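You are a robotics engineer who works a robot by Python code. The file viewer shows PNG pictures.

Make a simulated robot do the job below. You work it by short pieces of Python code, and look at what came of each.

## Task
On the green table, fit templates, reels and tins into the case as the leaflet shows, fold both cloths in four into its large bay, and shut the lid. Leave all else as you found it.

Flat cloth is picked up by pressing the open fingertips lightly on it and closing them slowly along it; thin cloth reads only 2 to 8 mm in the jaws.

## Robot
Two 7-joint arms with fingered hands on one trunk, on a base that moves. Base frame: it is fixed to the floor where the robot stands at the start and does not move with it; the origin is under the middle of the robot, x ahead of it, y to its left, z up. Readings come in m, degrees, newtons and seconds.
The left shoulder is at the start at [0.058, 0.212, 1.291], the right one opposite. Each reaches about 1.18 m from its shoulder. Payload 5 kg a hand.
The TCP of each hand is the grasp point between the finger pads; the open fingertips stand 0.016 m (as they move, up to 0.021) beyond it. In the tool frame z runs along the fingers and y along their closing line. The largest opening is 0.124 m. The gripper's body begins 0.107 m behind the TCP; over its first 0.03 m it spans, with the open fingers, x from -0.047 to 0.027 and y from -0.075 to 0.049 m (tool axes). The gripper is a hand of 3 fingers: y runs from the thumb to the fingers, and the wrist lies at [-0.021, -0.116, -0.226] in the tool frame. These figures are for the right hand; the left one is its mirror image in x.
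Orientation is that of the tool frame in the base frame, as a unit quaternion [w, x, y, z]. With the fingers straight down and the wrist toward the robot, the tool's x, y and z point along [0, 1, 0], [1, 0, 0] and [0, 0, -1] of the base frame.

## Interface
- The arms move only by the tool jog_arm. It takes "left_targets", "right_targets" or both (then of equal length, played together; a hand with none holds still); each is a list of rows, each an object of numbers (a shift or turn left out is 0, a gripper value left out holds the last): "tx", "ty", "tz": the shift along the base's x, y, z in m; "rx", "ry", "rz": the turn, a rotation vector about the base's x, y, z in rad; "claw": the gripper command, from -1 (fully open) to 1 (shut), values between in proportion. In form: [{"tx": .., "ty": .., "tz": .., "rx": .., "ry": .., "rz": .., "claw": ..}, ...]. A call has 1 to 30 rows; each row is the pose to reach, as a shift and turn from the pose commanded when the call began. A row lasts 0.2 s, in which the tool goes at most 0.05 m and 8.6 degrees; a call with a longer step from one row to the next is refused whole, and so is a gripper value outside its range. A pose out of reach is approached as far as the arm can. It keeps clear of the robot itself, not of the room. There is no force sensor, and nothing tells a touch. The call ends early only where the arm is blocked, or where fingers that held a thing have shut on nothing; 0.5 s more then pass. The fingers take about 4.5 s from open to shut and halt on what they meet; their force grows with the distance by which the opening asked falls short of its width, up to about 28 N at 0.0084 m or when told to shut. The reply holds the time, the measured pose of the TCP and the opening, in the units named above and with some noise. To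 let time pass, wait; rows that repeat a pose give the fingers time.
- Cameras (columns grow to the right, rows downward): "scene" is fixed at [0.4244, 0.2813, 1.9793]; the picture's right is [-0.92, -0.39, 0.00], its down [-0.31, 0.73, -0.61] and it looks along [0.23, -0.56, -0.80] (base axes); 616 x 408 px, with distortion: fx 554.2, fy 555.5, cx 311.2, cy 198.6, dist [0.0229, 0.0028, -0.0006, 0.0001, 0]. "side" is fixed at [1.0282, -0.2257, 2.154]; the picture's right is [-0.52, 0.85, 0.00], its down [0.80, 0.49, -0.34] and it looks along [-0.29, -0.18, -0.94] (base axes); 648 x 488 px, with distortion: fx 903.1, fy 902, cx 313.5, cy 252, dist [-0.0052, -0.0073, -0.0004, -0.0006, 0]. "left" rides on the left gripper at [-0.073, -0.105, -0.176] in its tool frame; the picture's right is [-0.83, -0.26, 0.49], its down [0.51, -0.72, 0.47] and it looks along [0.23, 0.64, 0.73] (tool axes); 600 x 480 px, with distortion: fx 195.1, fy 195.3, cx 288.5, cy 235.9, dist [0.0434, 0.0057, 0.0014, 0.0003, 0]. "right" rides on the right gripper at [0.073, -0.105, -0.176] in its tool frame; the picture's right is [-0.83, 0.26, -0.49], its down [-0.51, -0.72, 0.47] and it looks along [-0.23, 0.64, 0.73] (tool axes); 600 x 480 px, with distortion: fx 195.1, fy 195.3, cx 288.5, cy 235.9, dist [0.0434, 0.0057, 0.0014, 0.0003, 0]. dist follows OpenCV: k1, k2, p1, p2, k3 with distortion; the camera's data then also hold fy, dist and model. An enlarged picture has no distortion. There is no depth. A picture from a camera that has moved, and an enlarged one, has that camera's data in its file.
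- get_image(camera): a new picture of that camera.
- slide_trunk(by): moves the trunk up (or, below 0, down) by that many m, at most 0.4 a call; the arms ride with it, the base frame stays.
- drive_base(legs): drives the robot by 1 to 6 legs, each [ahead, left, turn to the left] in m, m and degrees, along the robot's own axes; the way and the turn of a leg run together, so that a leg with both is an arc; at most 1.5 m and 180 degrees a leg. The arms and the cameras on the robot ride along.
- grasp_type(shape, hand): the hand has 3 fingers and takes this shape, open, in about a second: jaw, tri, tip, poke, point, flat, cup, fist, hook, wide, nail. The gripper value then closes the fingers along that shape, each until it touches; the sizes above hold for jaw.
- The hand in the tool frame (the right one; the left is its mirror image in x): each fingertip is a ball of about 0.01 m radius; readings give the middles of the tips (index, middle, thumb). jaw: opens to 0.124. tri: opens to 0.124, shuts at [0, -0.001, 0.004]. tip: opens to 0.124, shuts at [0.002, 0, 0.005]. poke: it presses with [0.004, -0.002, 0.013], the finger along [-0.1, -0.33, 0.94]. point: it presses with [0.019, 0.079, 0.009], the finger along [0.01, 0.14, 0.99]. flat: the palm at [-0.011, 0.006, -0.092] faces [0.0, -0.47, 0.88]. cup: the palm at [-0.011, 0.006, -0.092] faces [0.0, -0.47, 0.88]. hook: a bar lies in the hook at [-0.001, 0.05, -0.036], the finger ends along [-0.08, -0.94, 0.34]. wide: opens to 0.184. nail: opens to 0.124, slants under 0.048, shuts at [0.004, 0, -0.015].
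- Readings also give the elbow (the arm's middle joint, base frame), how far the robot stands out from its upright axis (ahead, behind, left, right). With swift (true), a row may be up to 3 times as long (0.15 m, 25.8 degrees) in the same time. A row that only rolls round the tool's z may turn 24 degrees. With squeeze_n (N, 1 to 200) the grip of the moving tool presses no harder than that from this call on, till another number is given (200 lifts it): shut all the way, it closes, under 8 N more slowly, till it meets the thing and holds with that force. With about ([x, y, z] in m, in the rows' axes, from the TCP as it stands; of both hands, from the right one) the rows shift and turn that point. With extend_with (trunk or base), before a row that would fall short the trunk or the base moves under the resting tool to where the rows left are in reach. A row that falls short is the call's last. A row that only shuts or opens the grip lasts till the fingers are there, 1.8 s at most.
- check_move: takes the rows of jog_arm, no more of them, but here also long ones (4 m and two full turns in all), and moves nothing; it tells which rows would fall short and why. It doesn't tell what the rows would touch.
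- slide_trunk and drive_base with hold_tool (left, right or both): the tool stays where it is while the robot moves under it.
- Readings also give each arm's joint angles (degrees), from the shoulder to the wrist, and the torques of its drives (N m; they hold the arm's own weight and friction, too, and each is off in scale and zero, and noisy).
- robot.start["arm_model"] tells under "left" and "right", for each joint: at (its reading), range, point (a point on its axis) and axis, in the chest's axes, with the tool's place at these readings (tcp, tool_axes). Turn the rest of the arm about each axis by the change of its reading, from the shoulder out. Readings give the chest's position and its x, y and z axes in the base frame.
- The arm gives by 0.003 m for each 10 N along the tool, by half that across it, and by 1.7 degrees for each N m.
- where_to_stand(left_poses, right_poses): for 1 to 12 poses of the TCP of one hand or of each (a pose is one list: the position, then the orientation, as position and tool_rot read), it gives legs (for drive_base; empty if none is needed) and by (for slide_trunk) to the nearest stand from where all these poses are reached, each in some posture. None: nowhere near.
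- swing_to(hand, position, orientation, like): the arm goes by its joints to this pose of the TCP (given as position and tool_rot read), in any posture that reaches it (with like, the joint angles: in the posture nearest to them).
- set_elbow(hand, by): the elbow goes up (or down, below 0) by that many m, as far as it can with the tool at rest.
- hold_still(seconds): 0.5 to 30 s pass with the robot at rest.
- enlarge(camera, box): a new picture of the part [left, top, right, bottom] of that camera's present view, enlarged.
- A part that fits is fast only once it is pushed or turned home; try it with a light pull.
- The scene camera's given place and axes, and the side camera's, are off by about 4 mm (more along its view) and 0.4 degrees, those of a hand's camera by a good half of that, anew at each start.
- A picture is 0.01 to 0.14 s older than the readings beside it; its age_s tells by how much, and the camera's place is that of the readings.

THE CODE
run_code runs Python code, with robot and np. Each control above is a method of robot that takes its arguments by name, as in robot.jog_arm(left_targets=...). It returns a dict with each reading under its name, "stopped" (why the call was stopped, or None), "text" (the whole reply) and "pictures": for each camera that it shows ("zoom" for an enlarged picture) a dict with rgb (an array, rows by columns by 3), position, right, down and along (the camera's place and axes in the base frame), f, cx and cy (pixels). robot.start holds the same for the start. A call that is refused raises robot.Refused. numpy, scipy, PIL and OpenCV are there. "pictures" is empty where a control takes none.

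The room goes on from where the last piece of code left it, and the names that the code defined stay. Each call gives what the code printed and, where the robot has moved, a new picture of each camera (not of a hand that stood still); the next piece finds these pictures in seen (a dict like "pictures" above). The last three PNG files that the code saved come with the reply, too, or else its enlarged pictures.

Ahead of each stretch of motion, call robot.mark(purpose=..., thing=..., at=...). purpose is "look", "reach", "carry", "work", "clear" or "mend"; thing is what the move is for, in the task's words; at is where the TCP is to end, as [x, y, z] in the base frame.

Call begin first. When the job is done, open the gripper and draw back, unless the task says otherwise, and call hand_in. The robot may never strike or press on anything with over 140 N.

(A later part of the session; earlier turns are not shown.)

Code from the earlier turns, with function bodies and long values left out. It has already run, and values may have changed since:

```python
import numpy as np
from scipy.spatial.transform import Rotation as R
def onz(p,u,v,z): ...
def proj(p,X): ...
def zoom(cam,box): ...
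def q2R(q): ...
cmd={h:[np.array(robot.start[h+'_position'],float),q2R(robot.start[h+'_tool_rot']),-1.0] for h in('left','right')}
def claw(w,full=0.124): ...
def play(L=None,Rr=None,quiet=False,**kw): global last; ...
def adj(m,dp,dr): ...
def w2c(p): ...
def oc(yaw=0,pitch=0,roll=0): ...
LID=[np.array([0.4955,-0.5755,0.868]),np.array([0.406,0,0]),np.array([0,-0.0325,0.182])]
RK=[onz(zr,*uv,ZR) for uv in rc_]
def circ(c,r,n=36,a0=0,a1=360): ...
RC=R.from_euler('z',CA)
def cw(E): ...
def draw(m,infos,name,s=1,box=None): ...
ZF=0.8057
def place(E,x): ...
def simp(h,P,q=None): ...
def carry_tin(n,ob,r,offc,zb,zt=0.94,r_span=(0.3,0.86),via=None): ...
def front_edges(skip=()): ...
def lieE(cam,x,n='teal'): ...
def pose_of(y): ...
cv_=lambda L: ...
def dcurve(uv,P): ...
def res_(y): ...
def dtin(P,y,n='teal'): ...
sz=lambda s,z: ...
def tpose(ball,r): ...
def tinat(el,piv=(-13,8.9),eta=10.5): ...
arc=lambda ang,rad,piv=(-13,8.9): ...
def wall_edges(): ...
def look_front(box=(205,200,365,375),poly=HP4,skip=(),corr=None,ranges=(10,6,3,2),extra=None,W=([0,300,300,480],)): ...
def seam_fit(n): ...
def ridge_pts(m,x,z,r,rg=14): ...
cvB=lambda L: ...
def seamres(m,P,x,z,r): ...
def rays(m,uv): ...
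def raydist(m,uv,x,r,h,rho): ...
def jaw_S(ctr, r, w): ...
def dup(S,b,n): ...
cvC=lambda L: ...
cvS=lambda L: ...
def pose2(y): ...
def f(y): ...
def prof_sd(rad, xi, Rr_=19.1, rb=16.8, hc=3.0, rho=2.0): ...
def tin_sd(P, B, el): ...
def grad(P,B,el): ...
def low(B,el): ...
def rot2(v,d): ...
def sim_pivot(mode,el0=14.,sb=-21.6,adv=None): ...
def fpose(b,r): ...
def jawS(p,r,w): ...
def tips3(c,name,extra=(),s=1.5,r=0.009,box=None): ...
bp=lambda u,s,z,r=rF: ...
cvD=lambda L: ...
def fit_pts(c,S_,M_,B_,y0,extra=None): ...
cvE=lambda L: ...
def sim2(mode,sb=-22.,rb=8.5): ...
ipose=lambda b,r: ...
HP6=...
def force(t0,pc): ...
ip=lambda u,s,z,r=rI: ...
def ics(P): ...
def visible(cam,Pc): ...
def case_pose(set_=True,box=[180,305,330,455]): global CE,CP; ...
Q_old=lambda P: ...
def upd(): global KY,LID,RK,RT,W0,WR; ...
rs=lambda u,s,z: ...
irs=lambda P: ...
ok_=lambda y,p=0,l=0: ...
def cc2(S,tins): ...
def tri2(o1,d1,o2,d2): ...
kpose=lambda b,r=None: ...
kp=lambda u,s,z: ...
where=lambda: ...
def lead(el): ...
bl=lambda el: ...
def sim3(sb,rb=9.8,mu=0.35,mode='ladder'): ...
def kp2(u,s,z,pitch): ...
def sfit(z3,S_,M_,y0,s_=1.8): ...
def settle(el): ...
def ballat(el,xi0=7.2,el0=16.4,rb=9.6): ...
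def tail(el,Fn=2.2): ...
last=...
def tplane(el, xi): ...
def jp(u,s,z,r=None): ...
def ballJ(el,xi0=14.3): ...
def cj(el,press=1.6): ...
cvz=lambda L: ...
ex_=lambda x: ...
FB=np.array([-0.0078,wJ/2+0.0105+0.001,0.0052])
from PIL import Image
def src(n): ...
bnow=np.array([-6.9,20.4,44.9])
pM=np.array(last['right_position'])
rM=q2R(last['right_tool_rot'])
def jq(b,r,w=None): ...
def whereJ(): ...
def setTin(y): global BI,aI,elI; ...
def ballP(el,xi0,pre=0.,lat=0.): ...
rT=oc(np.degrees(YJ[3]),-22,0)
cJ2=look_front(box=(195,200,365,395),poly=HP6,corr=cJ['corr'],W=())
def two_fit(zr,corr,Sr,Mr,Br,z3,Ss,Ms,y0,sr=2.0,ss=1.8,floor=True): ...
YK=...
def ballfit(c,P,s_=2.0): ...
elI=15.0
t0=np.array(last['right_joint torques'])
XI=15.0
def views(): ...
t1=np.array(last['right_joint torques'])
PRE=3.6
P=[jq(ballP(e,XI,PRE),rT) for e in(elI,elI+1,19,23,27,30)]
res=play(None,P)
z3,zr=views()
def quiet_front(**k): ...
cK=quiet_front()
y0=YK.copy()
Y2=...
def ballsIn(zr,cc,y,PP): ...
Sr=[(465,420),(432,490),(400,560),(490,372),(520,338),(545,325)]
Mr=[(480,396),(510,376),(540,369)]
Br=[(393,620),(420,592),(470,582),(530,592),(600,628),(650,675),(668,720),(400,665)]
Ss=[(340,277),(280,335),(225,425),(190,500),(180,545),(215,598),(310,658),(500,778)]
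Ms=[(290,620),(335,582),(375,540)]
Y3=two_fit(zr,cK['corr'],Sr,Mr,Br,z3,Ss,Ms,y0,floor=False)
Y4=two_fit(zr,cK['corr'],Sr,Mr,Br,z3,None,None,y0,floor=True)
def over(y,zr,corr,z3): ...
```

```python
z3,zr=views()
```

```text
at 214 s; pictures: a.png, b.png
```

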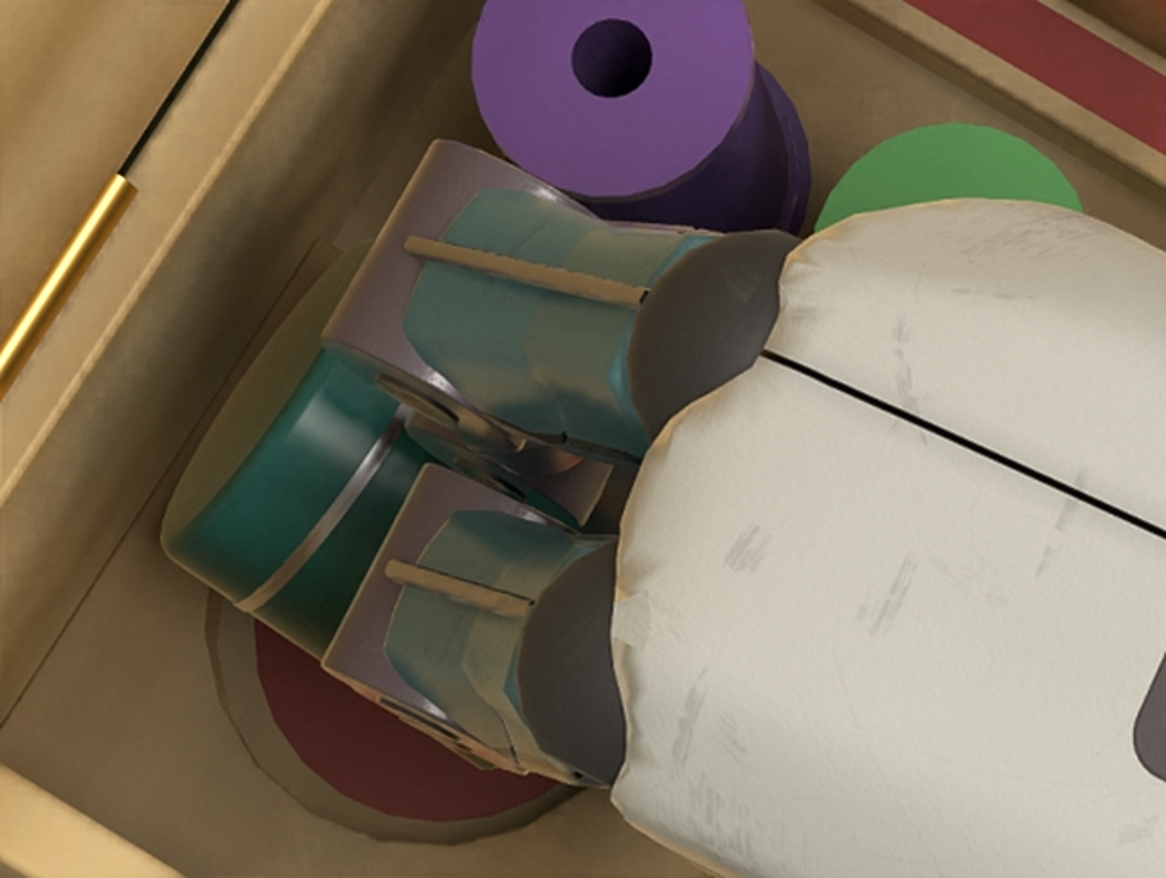

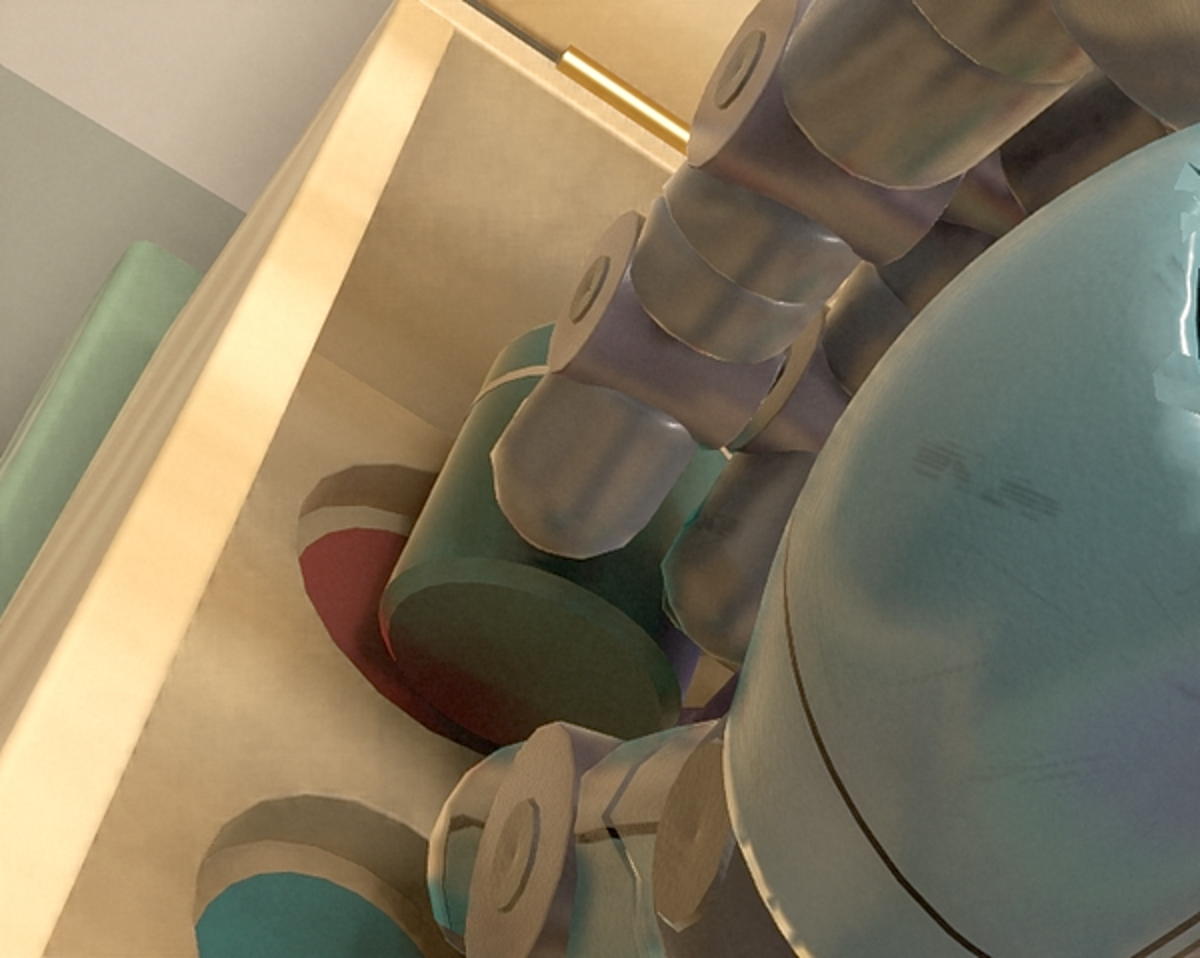

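```python
Ss=[(345,255),(280,308),(215,415),(175,490),(162,530),(200,583),(300,647),(485,767)];Ms=[(265,592),(325,525),(385,440)]
Y2=two_fit(zr,cK['corr'],Sr,Mr,Br,z3,Ss,Ms,Y4)
ballsIn(zr,cK,Y2,([(491,460),(499,510),(532,546),(585,559),(628,545)],[(663,565),(669,610),(697,645),(735,665),(683,528)]))
rr=robot.get_image(camera='right');print(rr.keys());print({k:v for k,v in rr.items() if k not in('pictures',)})
zz=zoom('right',[275,250,315,282]);Image.fromarray((255*(zz['rgb']/255.)**0.55).astype(np.uint8)).resize((1200,960),Image.BICUBIC).save('c.png')
```

```text
centre [-7.1 -3.5 24.5] base [-7.1 16.1 16.8] az,el [-92.8  21.5] rms 1.37
base lowest [-7.7  9.9  1.2] highest [-6.4 22.2 32.4]
chamfer lowest [-7.8  6.3  0.1] highest [-6.3 20.3 35.7]
lid lowest [ -7.8 -28.8  14.6] highest [ -6.4 -15.3  49. ]
ball [ 5.7 22.5 48.6] r 9.6 tool [0.0063 0.0213 0.0022]
  in tin: rad 34.4 xi 5.7
ball [-17.6  21.   47.1] r 9.2 tool [-0.0171  0.0205  0.0035]
  in tin: rad 31.8 xi 6.5
dict_keys(['stopped', 'text', 'taken', 'pictures'])
{'stopped': None, 'text': 'taken', 'taken': ''}
at 214 s; pictures: c.png
```

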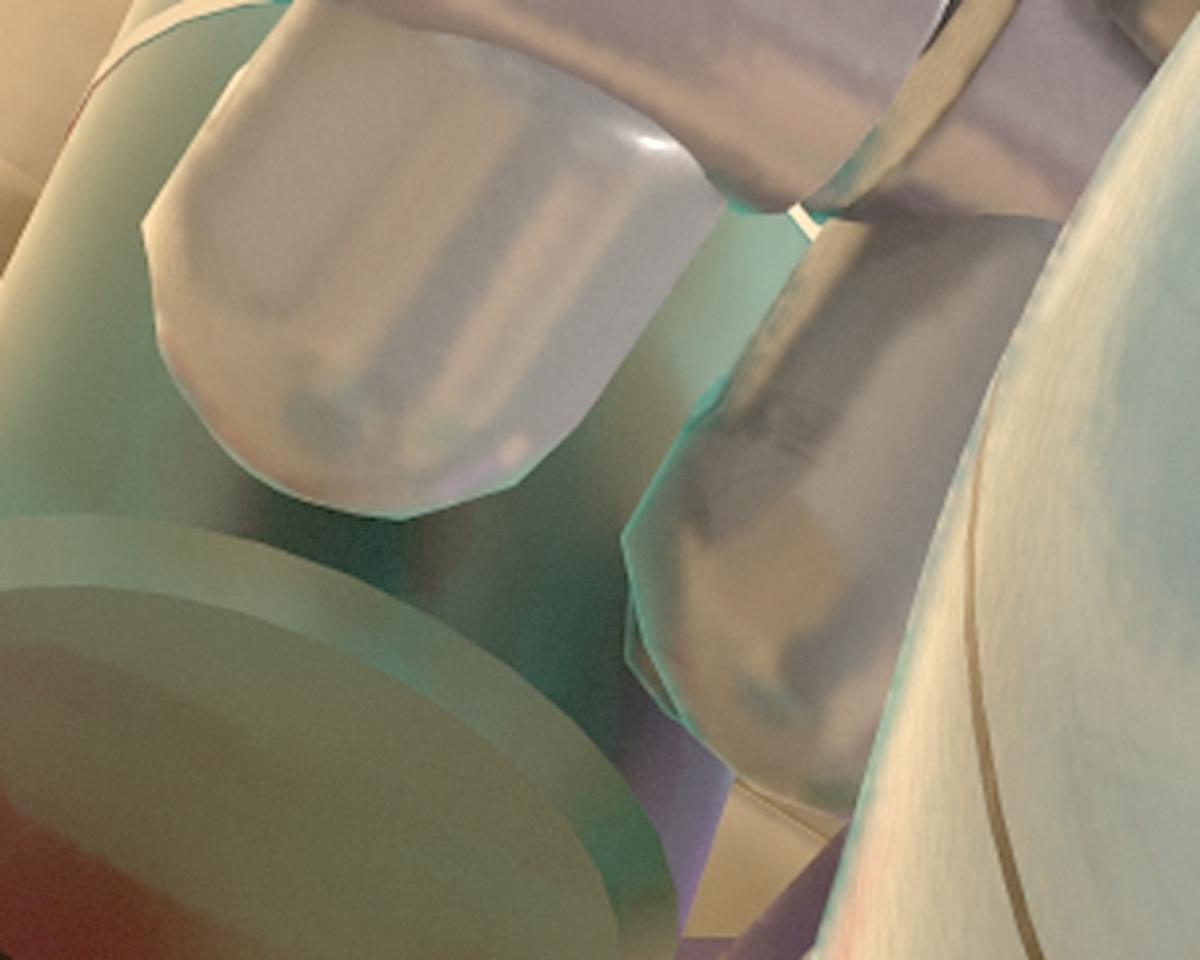

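```python
t2=np.array(last['right_joint torques'])
def cmdB(): 
    p,r,_=cmd['right'];return bnow+RK.inv().apply(RC.inv().apply(p-pM+r.apply(FB)-rM.apply(FB)))*1e3
b=cmdB();print(b.round(1))
P=[jq(b+[0.5,-1.2,-2.4],rT)]
robot.mark(purpose='mend',thing='teal tin',at=P[-1][0].tolist())
res=play(None,P);print(whereJ(),res['right_fingertips']);force(t2,np.array(res['right_position'])+rT.apply(FB));force(t0,np.array(res['right_position'])+rT.apply(FB))
zoom('side',[175,355,255,415]);z3,zr=views()
```

```text
[-7.8 18.6 43.7]
right pos [ 0.8801 -0.4528  0.8494] err [0.0006 0.0011 0.0041] rot err [-0.7 -0.3 -0.3] open 0.0196 elbow [0.4692, -0.281, 1.2469] q [83.6, 41.5, -112.3, 50.7, 39.8, -76.5, 121.0]
t 214.8 stopped None
finger yield [[-0.8, -0.9, 0.2], [-0.3, 0.3, -0.2]]
[-7.4 18.8 45.5] [[0.0087, 0.0186, 0.0048], [-0.0161, 0.0189, 0.005], [-0.0001, -0.0212, 0.0046]]
force on hand (u,v,z) [ 0.8 -0.5  1.7] res [-0.  -0.6 -0.6 -0.3 -0.  -0.  -0.1]
force on hand (u,v,z) [2.  0.3 7.7] res [ 0.4  0.1 -1.3  0.3 -0.   0.  -0. ]
at 215 s; pictures: scene, side, a.png, b.png
```

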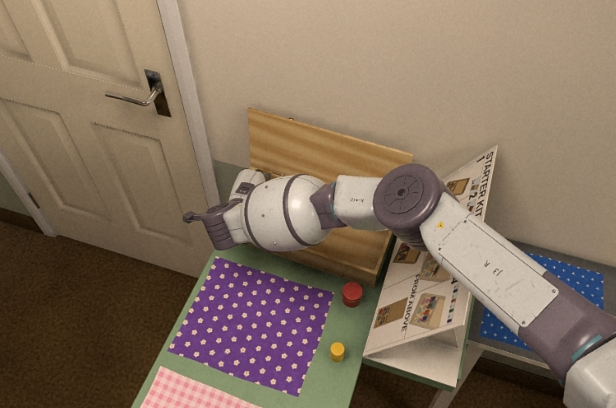

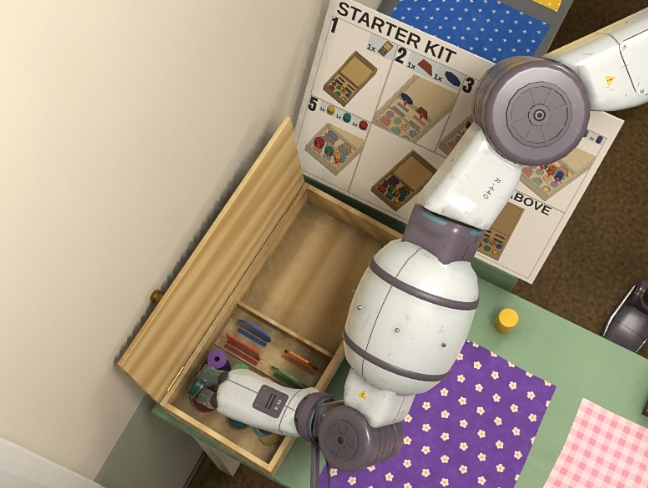

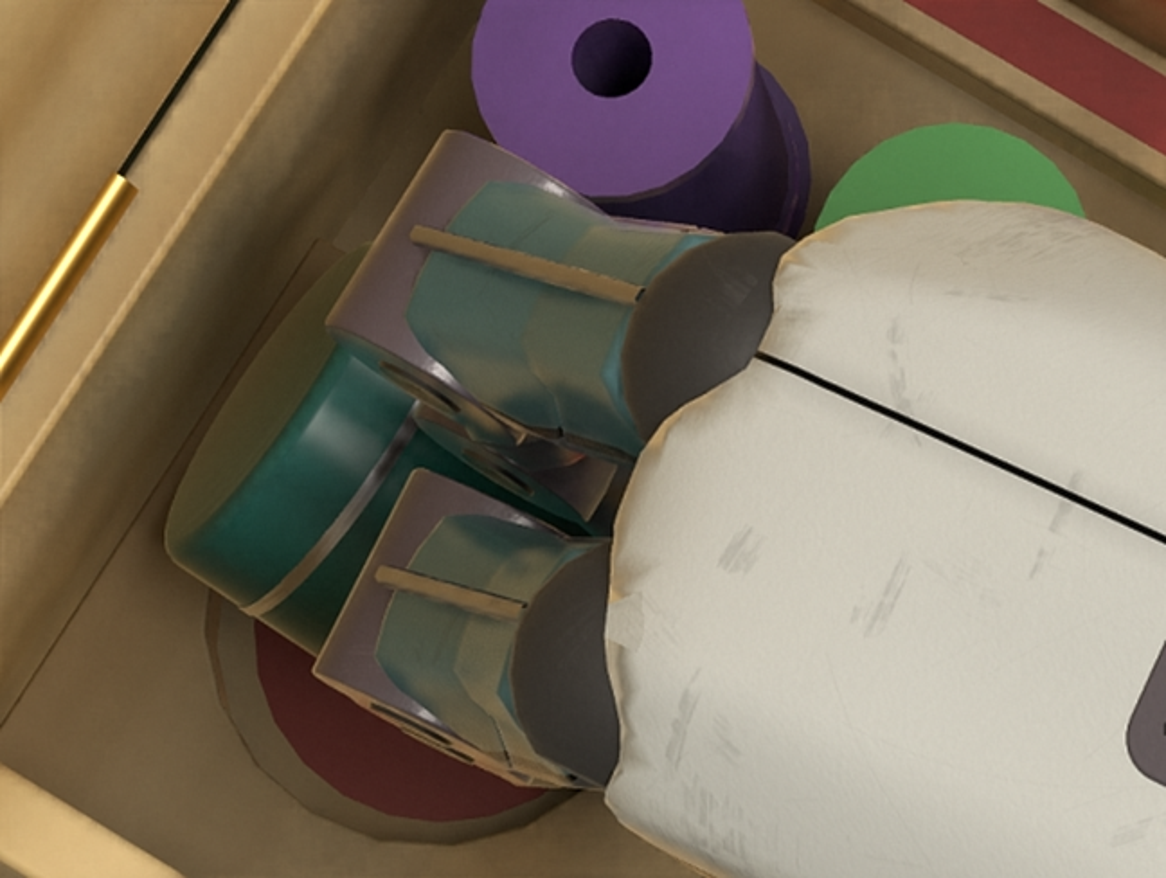

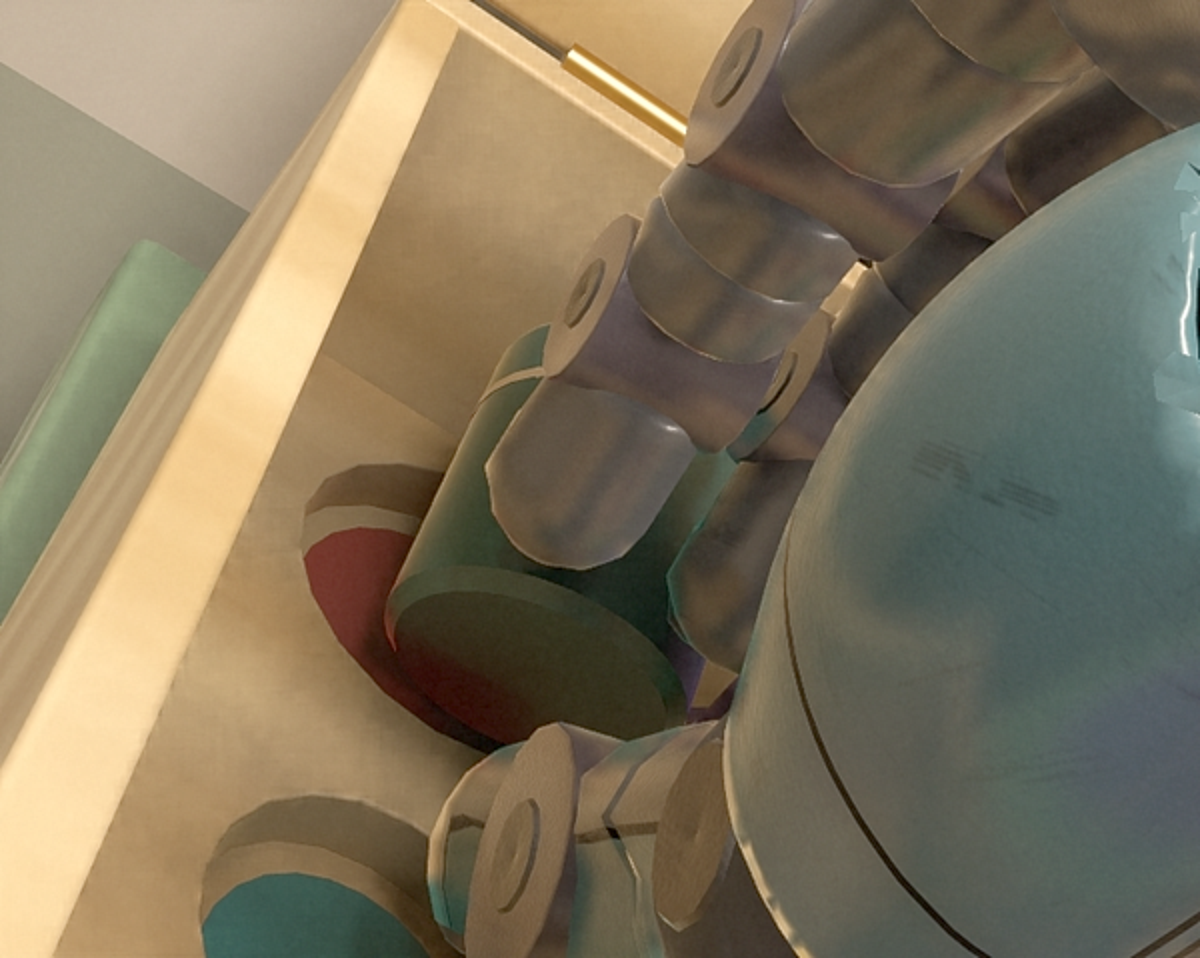

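```python
arcp=lambda e,sf=6.3:np.array([0,sf-6.2*np.cos(np.radians(e))+47.4*np.sin(np.radians(e)),6.2*np.sin(np.radians(e))+47.4*np.cos(np.radians(e))])
b=cmdB();t3=np.array(last['right_joint torques'])
P=[jq(b+arcp(e)-arcp(23)+[0,0,-0.4],rT) for e in(25,28,30.5,32)]
robot.mark(purpose='mend',thing='teal tin',at=P[-1][0].tolist())
res=play(None,P);print(cmdB().round(1),whereJ(),res['right_fingertips']);force(t0,np.array(res['right_position'])+rT.apply(FB))
zoom('side',[175,355,255,415]);zoom('right',[175,355,255,415]);z3,zr=views()
```

```text
right pos [ 0.8796 -0.4464  0.84  ] err [ 0.0002  0.0005 -0.0024] rot err [-0.3 -0.1 -0.3] open 0.0192 elbow [0.47, -0.278, 1.2431] q [83.1, 41.0, -111.9, 50.8, 39.9, -76.7, 121.3]
t 216.7 stopped None
finger yield [[-1.6, -0.5, -0.1], [0.0, 1.0, 0.0]]
[-7.3 24.4 38.3] [-8.  24.7 36.2] [[0.0079, 0.019, 0.0045], [-0.0158, 0.0196, 0.0052], [-0.0001, -0.0212, 0.0046]]
force on hand (u,v,z) [ 0.9 -1.6 -2.3] res [ 0.6  0.2 -1.   0.1  0.1  0.  -0. ]
at 217 s; pictures: scene, right, side, a.png, b.png
```

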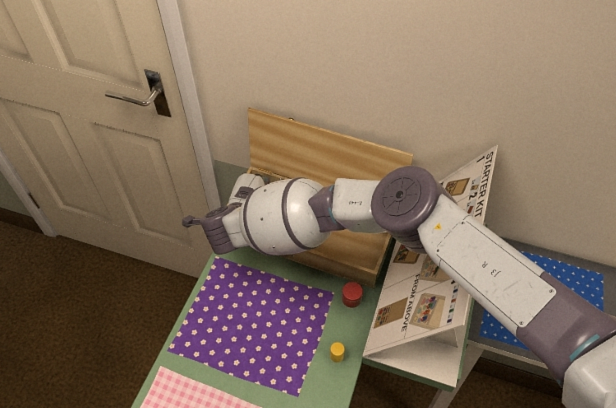

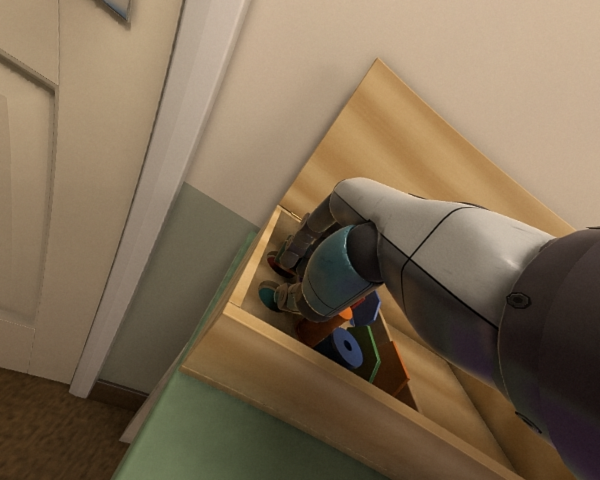

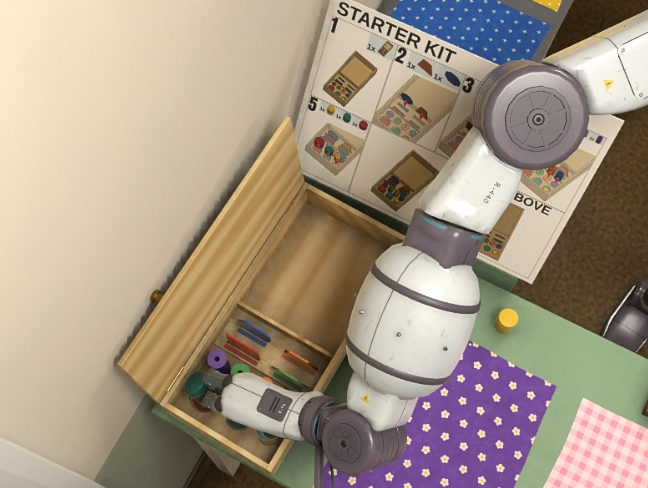

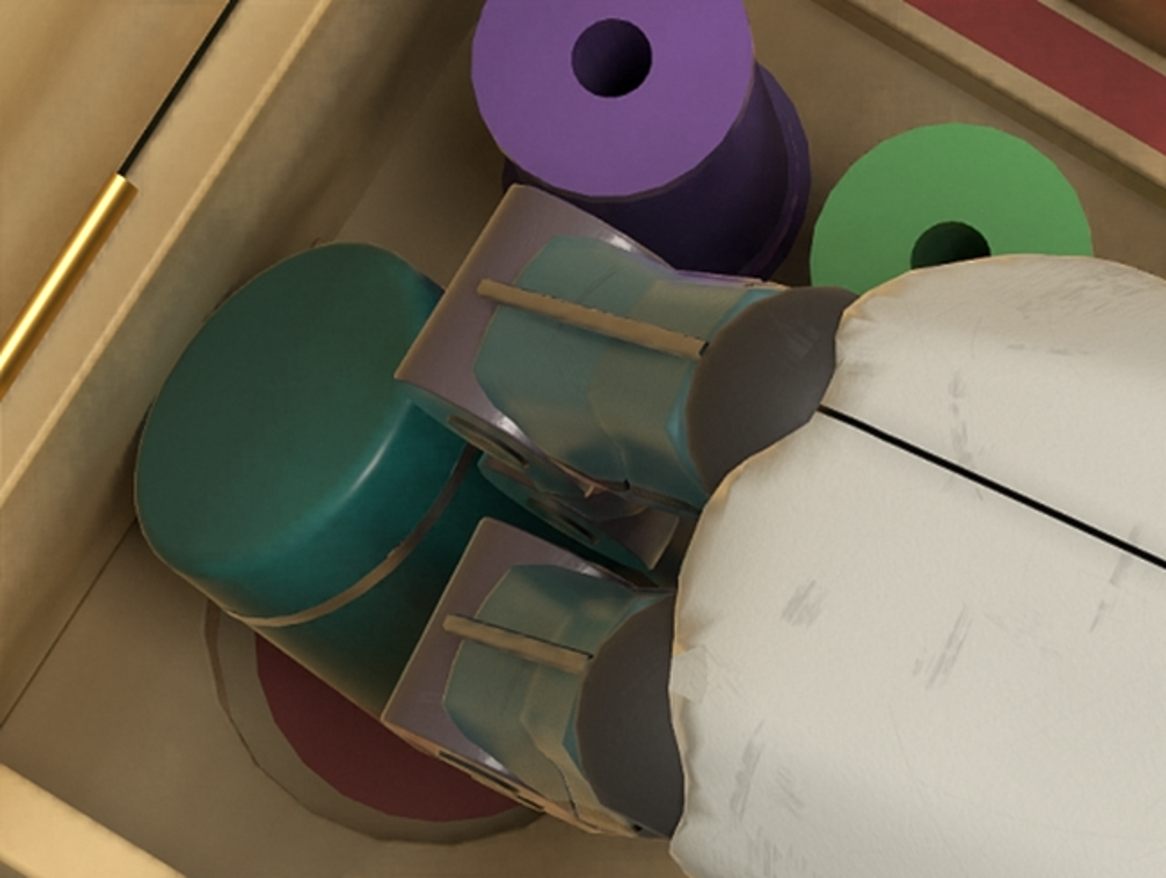

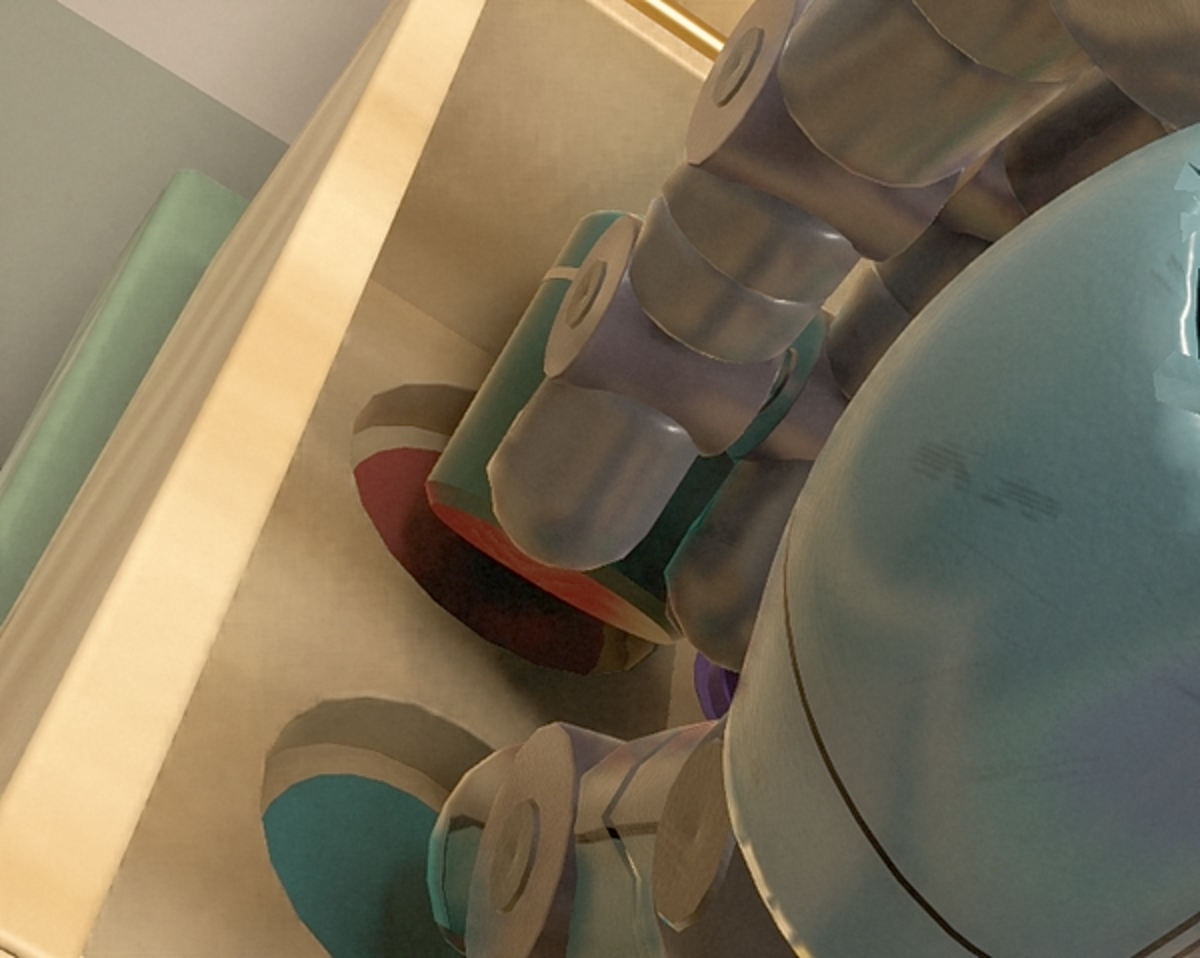

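```python
cK=quiet_front()
y0=Y2.copy();y0[4]=np.radians(45);y0[:3]=rs(-7,-5,27)
Ss=[(400,255),(340,241),(280,260),(215,310),(165,385),(138,455),(137,510),(165,560),(230,615),(300,662),(370,710)];Ms=[(260,620),(320,612),(380,572),(425,525),(462,465)]
Sr=[(438,465),(475,395),(515,325),(560,250),(585,216),(615,211)];Mr=[(552,273),(570,274)];Br=[(450,530),(520,578),(600,620),(650,640),(460,508),(600,585),(650,618)]
Y6=two_fit(zr,cK['corr'],Sr,Mr,Br,z3,Ss,Ms,y0)
Y7=two_fit(zr,cK['corr'],None,None,None,z3,Ss,Ms,y0)
ballsIn(zr,cK,Y6,([(488,470),(497,520),(530,555),(585,569),(630,552)],[(667,575),(672,615),(700,652),(735,670),(683,535)]))
over(Y6,zr,cK['corr'],z3)
```

```text
edges 121/360 rms 0.52 px
flowers 0 corr [ 0.0036 -0.0043 -0.0031] [-0.28  0.05  0.36] sd [0.0004 0.0002 0.0003] toff [ 0.0046 -0.0053 -0.0022]
centre [-5.6 -5.2 26.7] base [-5.7  8.8 11. ] az,el [-92.3  48.2] rms 1.01
base lowest [-4.9 -3.7 -0.2] highest [-6.5 21.3 22.2]
chamfer lowest [-4.8 -7.4  0.5] highest [-6.6 21.  26. ]
lid lowest [ -4.7 -32.3  29.3] highest [-6.3 -4.7 53.9]
centre [-5.8 -5.2 26.9] base [-6.   8.7 11.1] az,el [-91.7  48.5] rms 0.75
base lowest [-5.3 -3.9  0. ] highest [-6.7 21.3 22.3]
chamfer lowest [-5.2 -7.6  0.7] highest [-6.8 21.  26. ]
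lid lowest [ -4.7 -32.3  29.6] highest [-6.3 -4.6 54.1]
ball [ 5.4 28.7 37.3] r 9.8 tool [0.0054 0.0202 0.0028]
  in tin: rad 34.2 xi 6.4
ball [-18.5  26.9  36.5] r 9.4 tool [-0.0185  0.0199  0.0036]
  in tin: rad 33.0 xi 6.9
at 217 s; pictures: b.png, a.png
```

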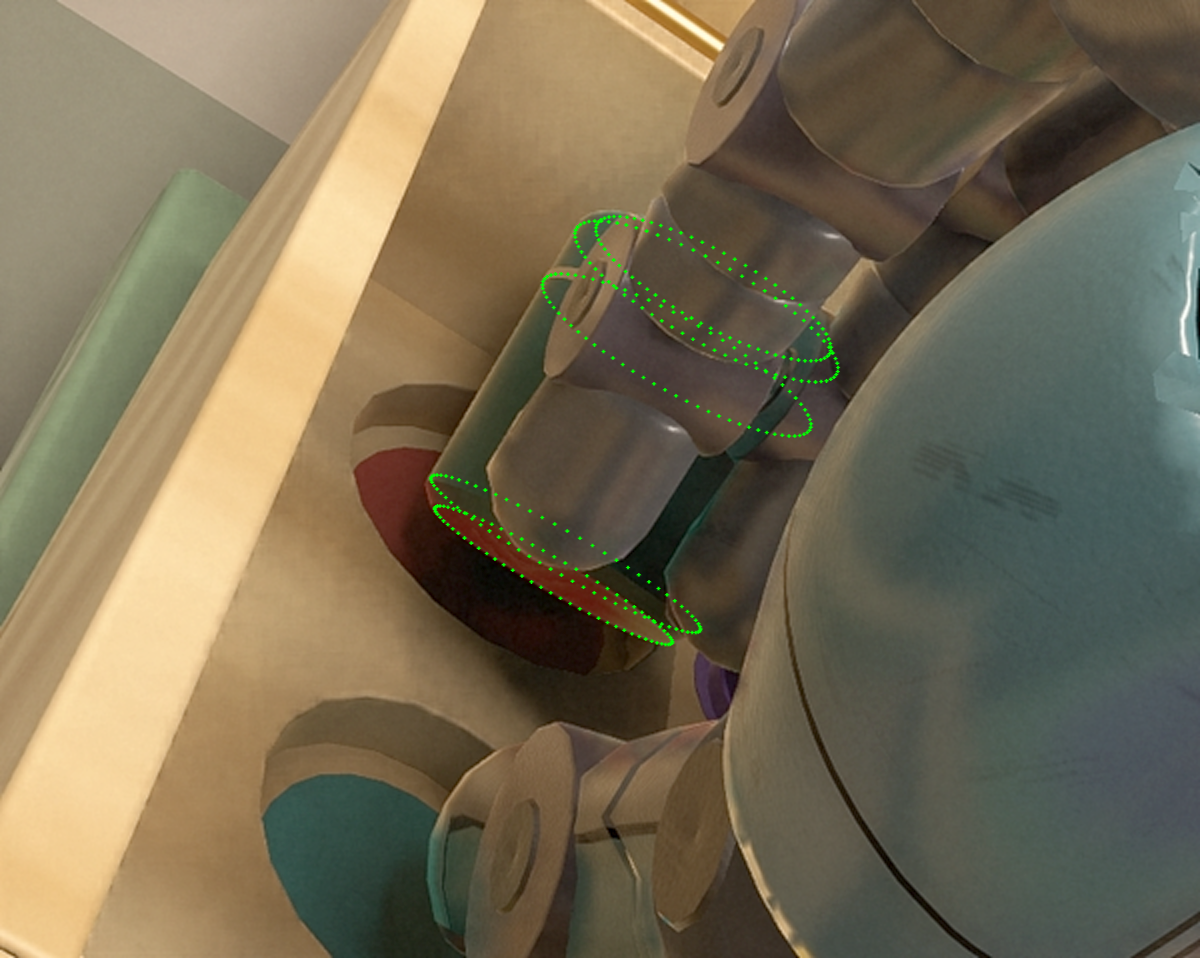

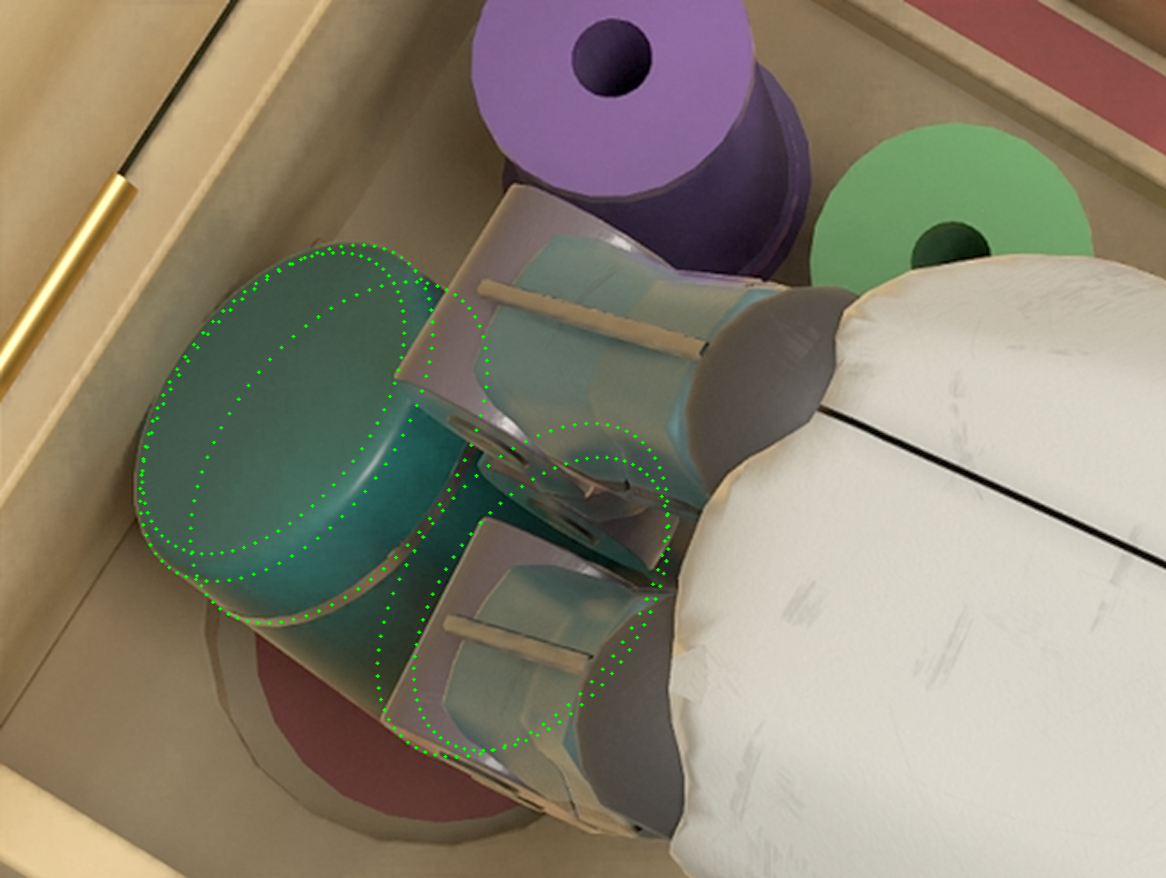

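```python
cs1=lambda L:(np.array(L,float)+0.5)/1.8-0.5
for nm,px in(('mid PIP',[(515,185),(397,375)]),('idx PIP',[(485,520),(383,718)]),('idx DIP?',[(478,470)]),('hinge',[(120,185)])):
    for z in((64,) if nm=='hinge' else (70,80,90)):
        print(nm,z,[irs(w2c(onz(z3,*p,ZF+z*1e-3))).round(1).tolist() for p in cs1(px)])
# PIP caps in the hand camera
c=adj(zr,*cK['corr']);pt,rt=cK['tool']
for nm,px,xx in(('idx PIP cap',(735,65),0.023),('idx DIP cap',(587,290),0.019),('mid DIP cap',(780,378),-0.008)):
    d=rays(c,(np.array([px],float)+0.5)/2-0.5)[0];o=rt.inv().apply(c['position']-pt);d=rt.inv().apply(d);q=o+d*(xx-o[0])/d[0];print(nm,q.round(4),irs(w2c(pt+rt.apply(q))).round(1))
print(whereJ(),LID,irs(LID[0]))
```

```text
mid PIP 70 [[-32.7, -4.3, 70.0], [-10.8, -3.9, 70.0]]
mid PIP 80 [[-31.3, -2.1, 80.0], [-9.6, -1.7, 80.0]]
mid PIP 90 [[-29.9, 0.1, 90.0], [-8.3, 0.4, 90.0]]
idx PIP 70 [[-3.1, 11.4, 70.0], [18.3, 13.4, 70.0]]
idx PIP 80 [[-2.0, 13.4, 80.0], [19.3, 15.4, 80.0]]
idx PIP 90 [[-0.8, 15.5, 90.0], [20.3, 17.5, 90.0]]
idx DIP? 70 [[-6.9, 8.1, 70.0]]
idx DIP? 80 [[-5.7, 10.2, 80.0]]
idx DIP? 90 [[-4.5, 12.2, 90.0]]
hinge 64 [[-13.5, -39.3, 64.0]]
idx PIP cap [ 0.023   0.0318 -0.0502] [22.3 39.5 90.6]
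idx DIP cap [ 0.019   0.0252 -0.0194] [18.7 33.5 59.7]
mid DIP cap [-0.008   0.035  -0.0118] [-7.4 19.7 56.5]
finger yield [[-1.6, -0.5, -0.1], [0.0, 1.0, 0.0]]
[-8.  24.7 36.2] [array([ 0.4937, -0.5778,  0.868 ]), array([ 0.4055, -0.0193,  0.    ]), array([-0.0011, -0.0241,  0.1834])] [-357.9535  -40.5554   62.3   ]
at 217 s; pictures: none, as the robot has not moved
```

```python
toff=np.array([0.0045,-0.0054,-0.0021])
FBw=lambda w:np.array([-0.0072,0.0215+(w-0.0196)/2,0.0050])
def kq(b,r,w): return [RC.apply(rs(*b))-toff-r.apply(FBw(w)),r,claw(w)]
def whereK(off=None):
    T=np.array(last['right_fingertips']);r=q2R(last['right_tool_rot']);fb=T[:2].mean(0)+[-0.0036,0.003,-0.0002]
    return irs(w2c(np.array(last['right_position'])+(toff if off is None else off)+r.apply(fb))).round(1)
print(whereK())
setTin(Y6);wK=0.045;rK=oc(-92.3,-27,0)
def lidball(el,eta,foot=-3.8,gap=0.):
    e=np.radians(el);ax=np.array([-np.cos(e),np.sin(e)]);et=np.array([np.sin(e),np.cos(e)]);return np.r_[-5.7,np.array([foot,0])+(16.8+eta)*et+(42+9.8+gap)*ax]
print(lidball(48.3,6.5),lidball(48.3,6.5,gap=3))
mid=lambda t:R.from_rotvec((rK*rT.inv()).as_rotvec()*t)*rT
P=[kq([-7.5,25.5,43],rT,0.02),kq([-7.3,24,55],mid(0.2),0.02),kq([-7,16,66],mid(0.5),0.03),kq([-6.5,2,71],mid(0.8),wK),kq([-6,-11,70],rK,wK),kq([-5.8,-18,65],rK,wK),kq([-5.7,-19.5,61.5],rK,wK)]
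for p,r,c_ in P:
    w=(1-c_)/2*0.124;S=jawS(p,r,w);Q=irs(S[:,:3]);x=pose2(Y6);q=R.from_rotvec(x[3:]).inv().apply(S[:,:3]-x[:3])*1e3;d=prof_sd(np.hypot(q[:,0],q[:,1]),q[:,2])-S[:,3]*1e3
    print(cc2(S,[]),'tin',d[:9].min().round(1),d[9:].min().round(1))
if simp('right',P):
    robot.mark(purpose='mend',thing='teal tin',at=P[-1][0].tolist())
    res=play(None,P);print(whereK(),res['right_fingertips']);zoom('side',[175,355,255,415]);zoom('right',[175,355,255,415]);z3,zr=views()
```

```text
[-7.6 25.  36.3]
[ -5.7    -20.8623  54.1757] [ -5.7    -22.858   56.4156]
(np.float64(0.009973541130869451), 'r_green') tin 34.3 7.1
(np.float64(0.010467513218897042), 'r_green') tin 34.7 13.7
(np.float64(0.01594590162099166), 'r_green') tin 37.5 15.1
(np.float64(0.01734952341843296), 'r_purple') tin 35.4 9.9
(np.float64(0.01330530693600212), 'right') tin 22.4 7.4
(np.float64(0.0052579687472072995), 'right') tin 13.9 5.7
(np.float64(0.003552304921328584), 'right') tin 11.3 3.9
sim right clear [0.102 0.062 0.068 0.112] at [6 6 6 6] of 7 margin 34 j3 err 0.0001 q [  83.   39. -113.   44.   39.  -78.  121.]
right pos [ 0.8823 -0.4806  0.8563] err [-0.0006  0.0003 -0.0019] rot err [ 0.   0.1 -0.4] open 0.0423 elbow [0.4811, -0.261, 1.2369] q [82.8, 38.5, -113.5, 43.6, 39.8, -77.7, 121.0]
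t 218.6 stopped None
[ -6.5 -19.8  60. ] [[0.0089, 0.0324, 0.0048], [-0.0162, 0.0316, 0.0055], [-0.0014, -0.0332, 0.0045]]
at 219 s; pictures: scene, right, side, a.png, b.png
```

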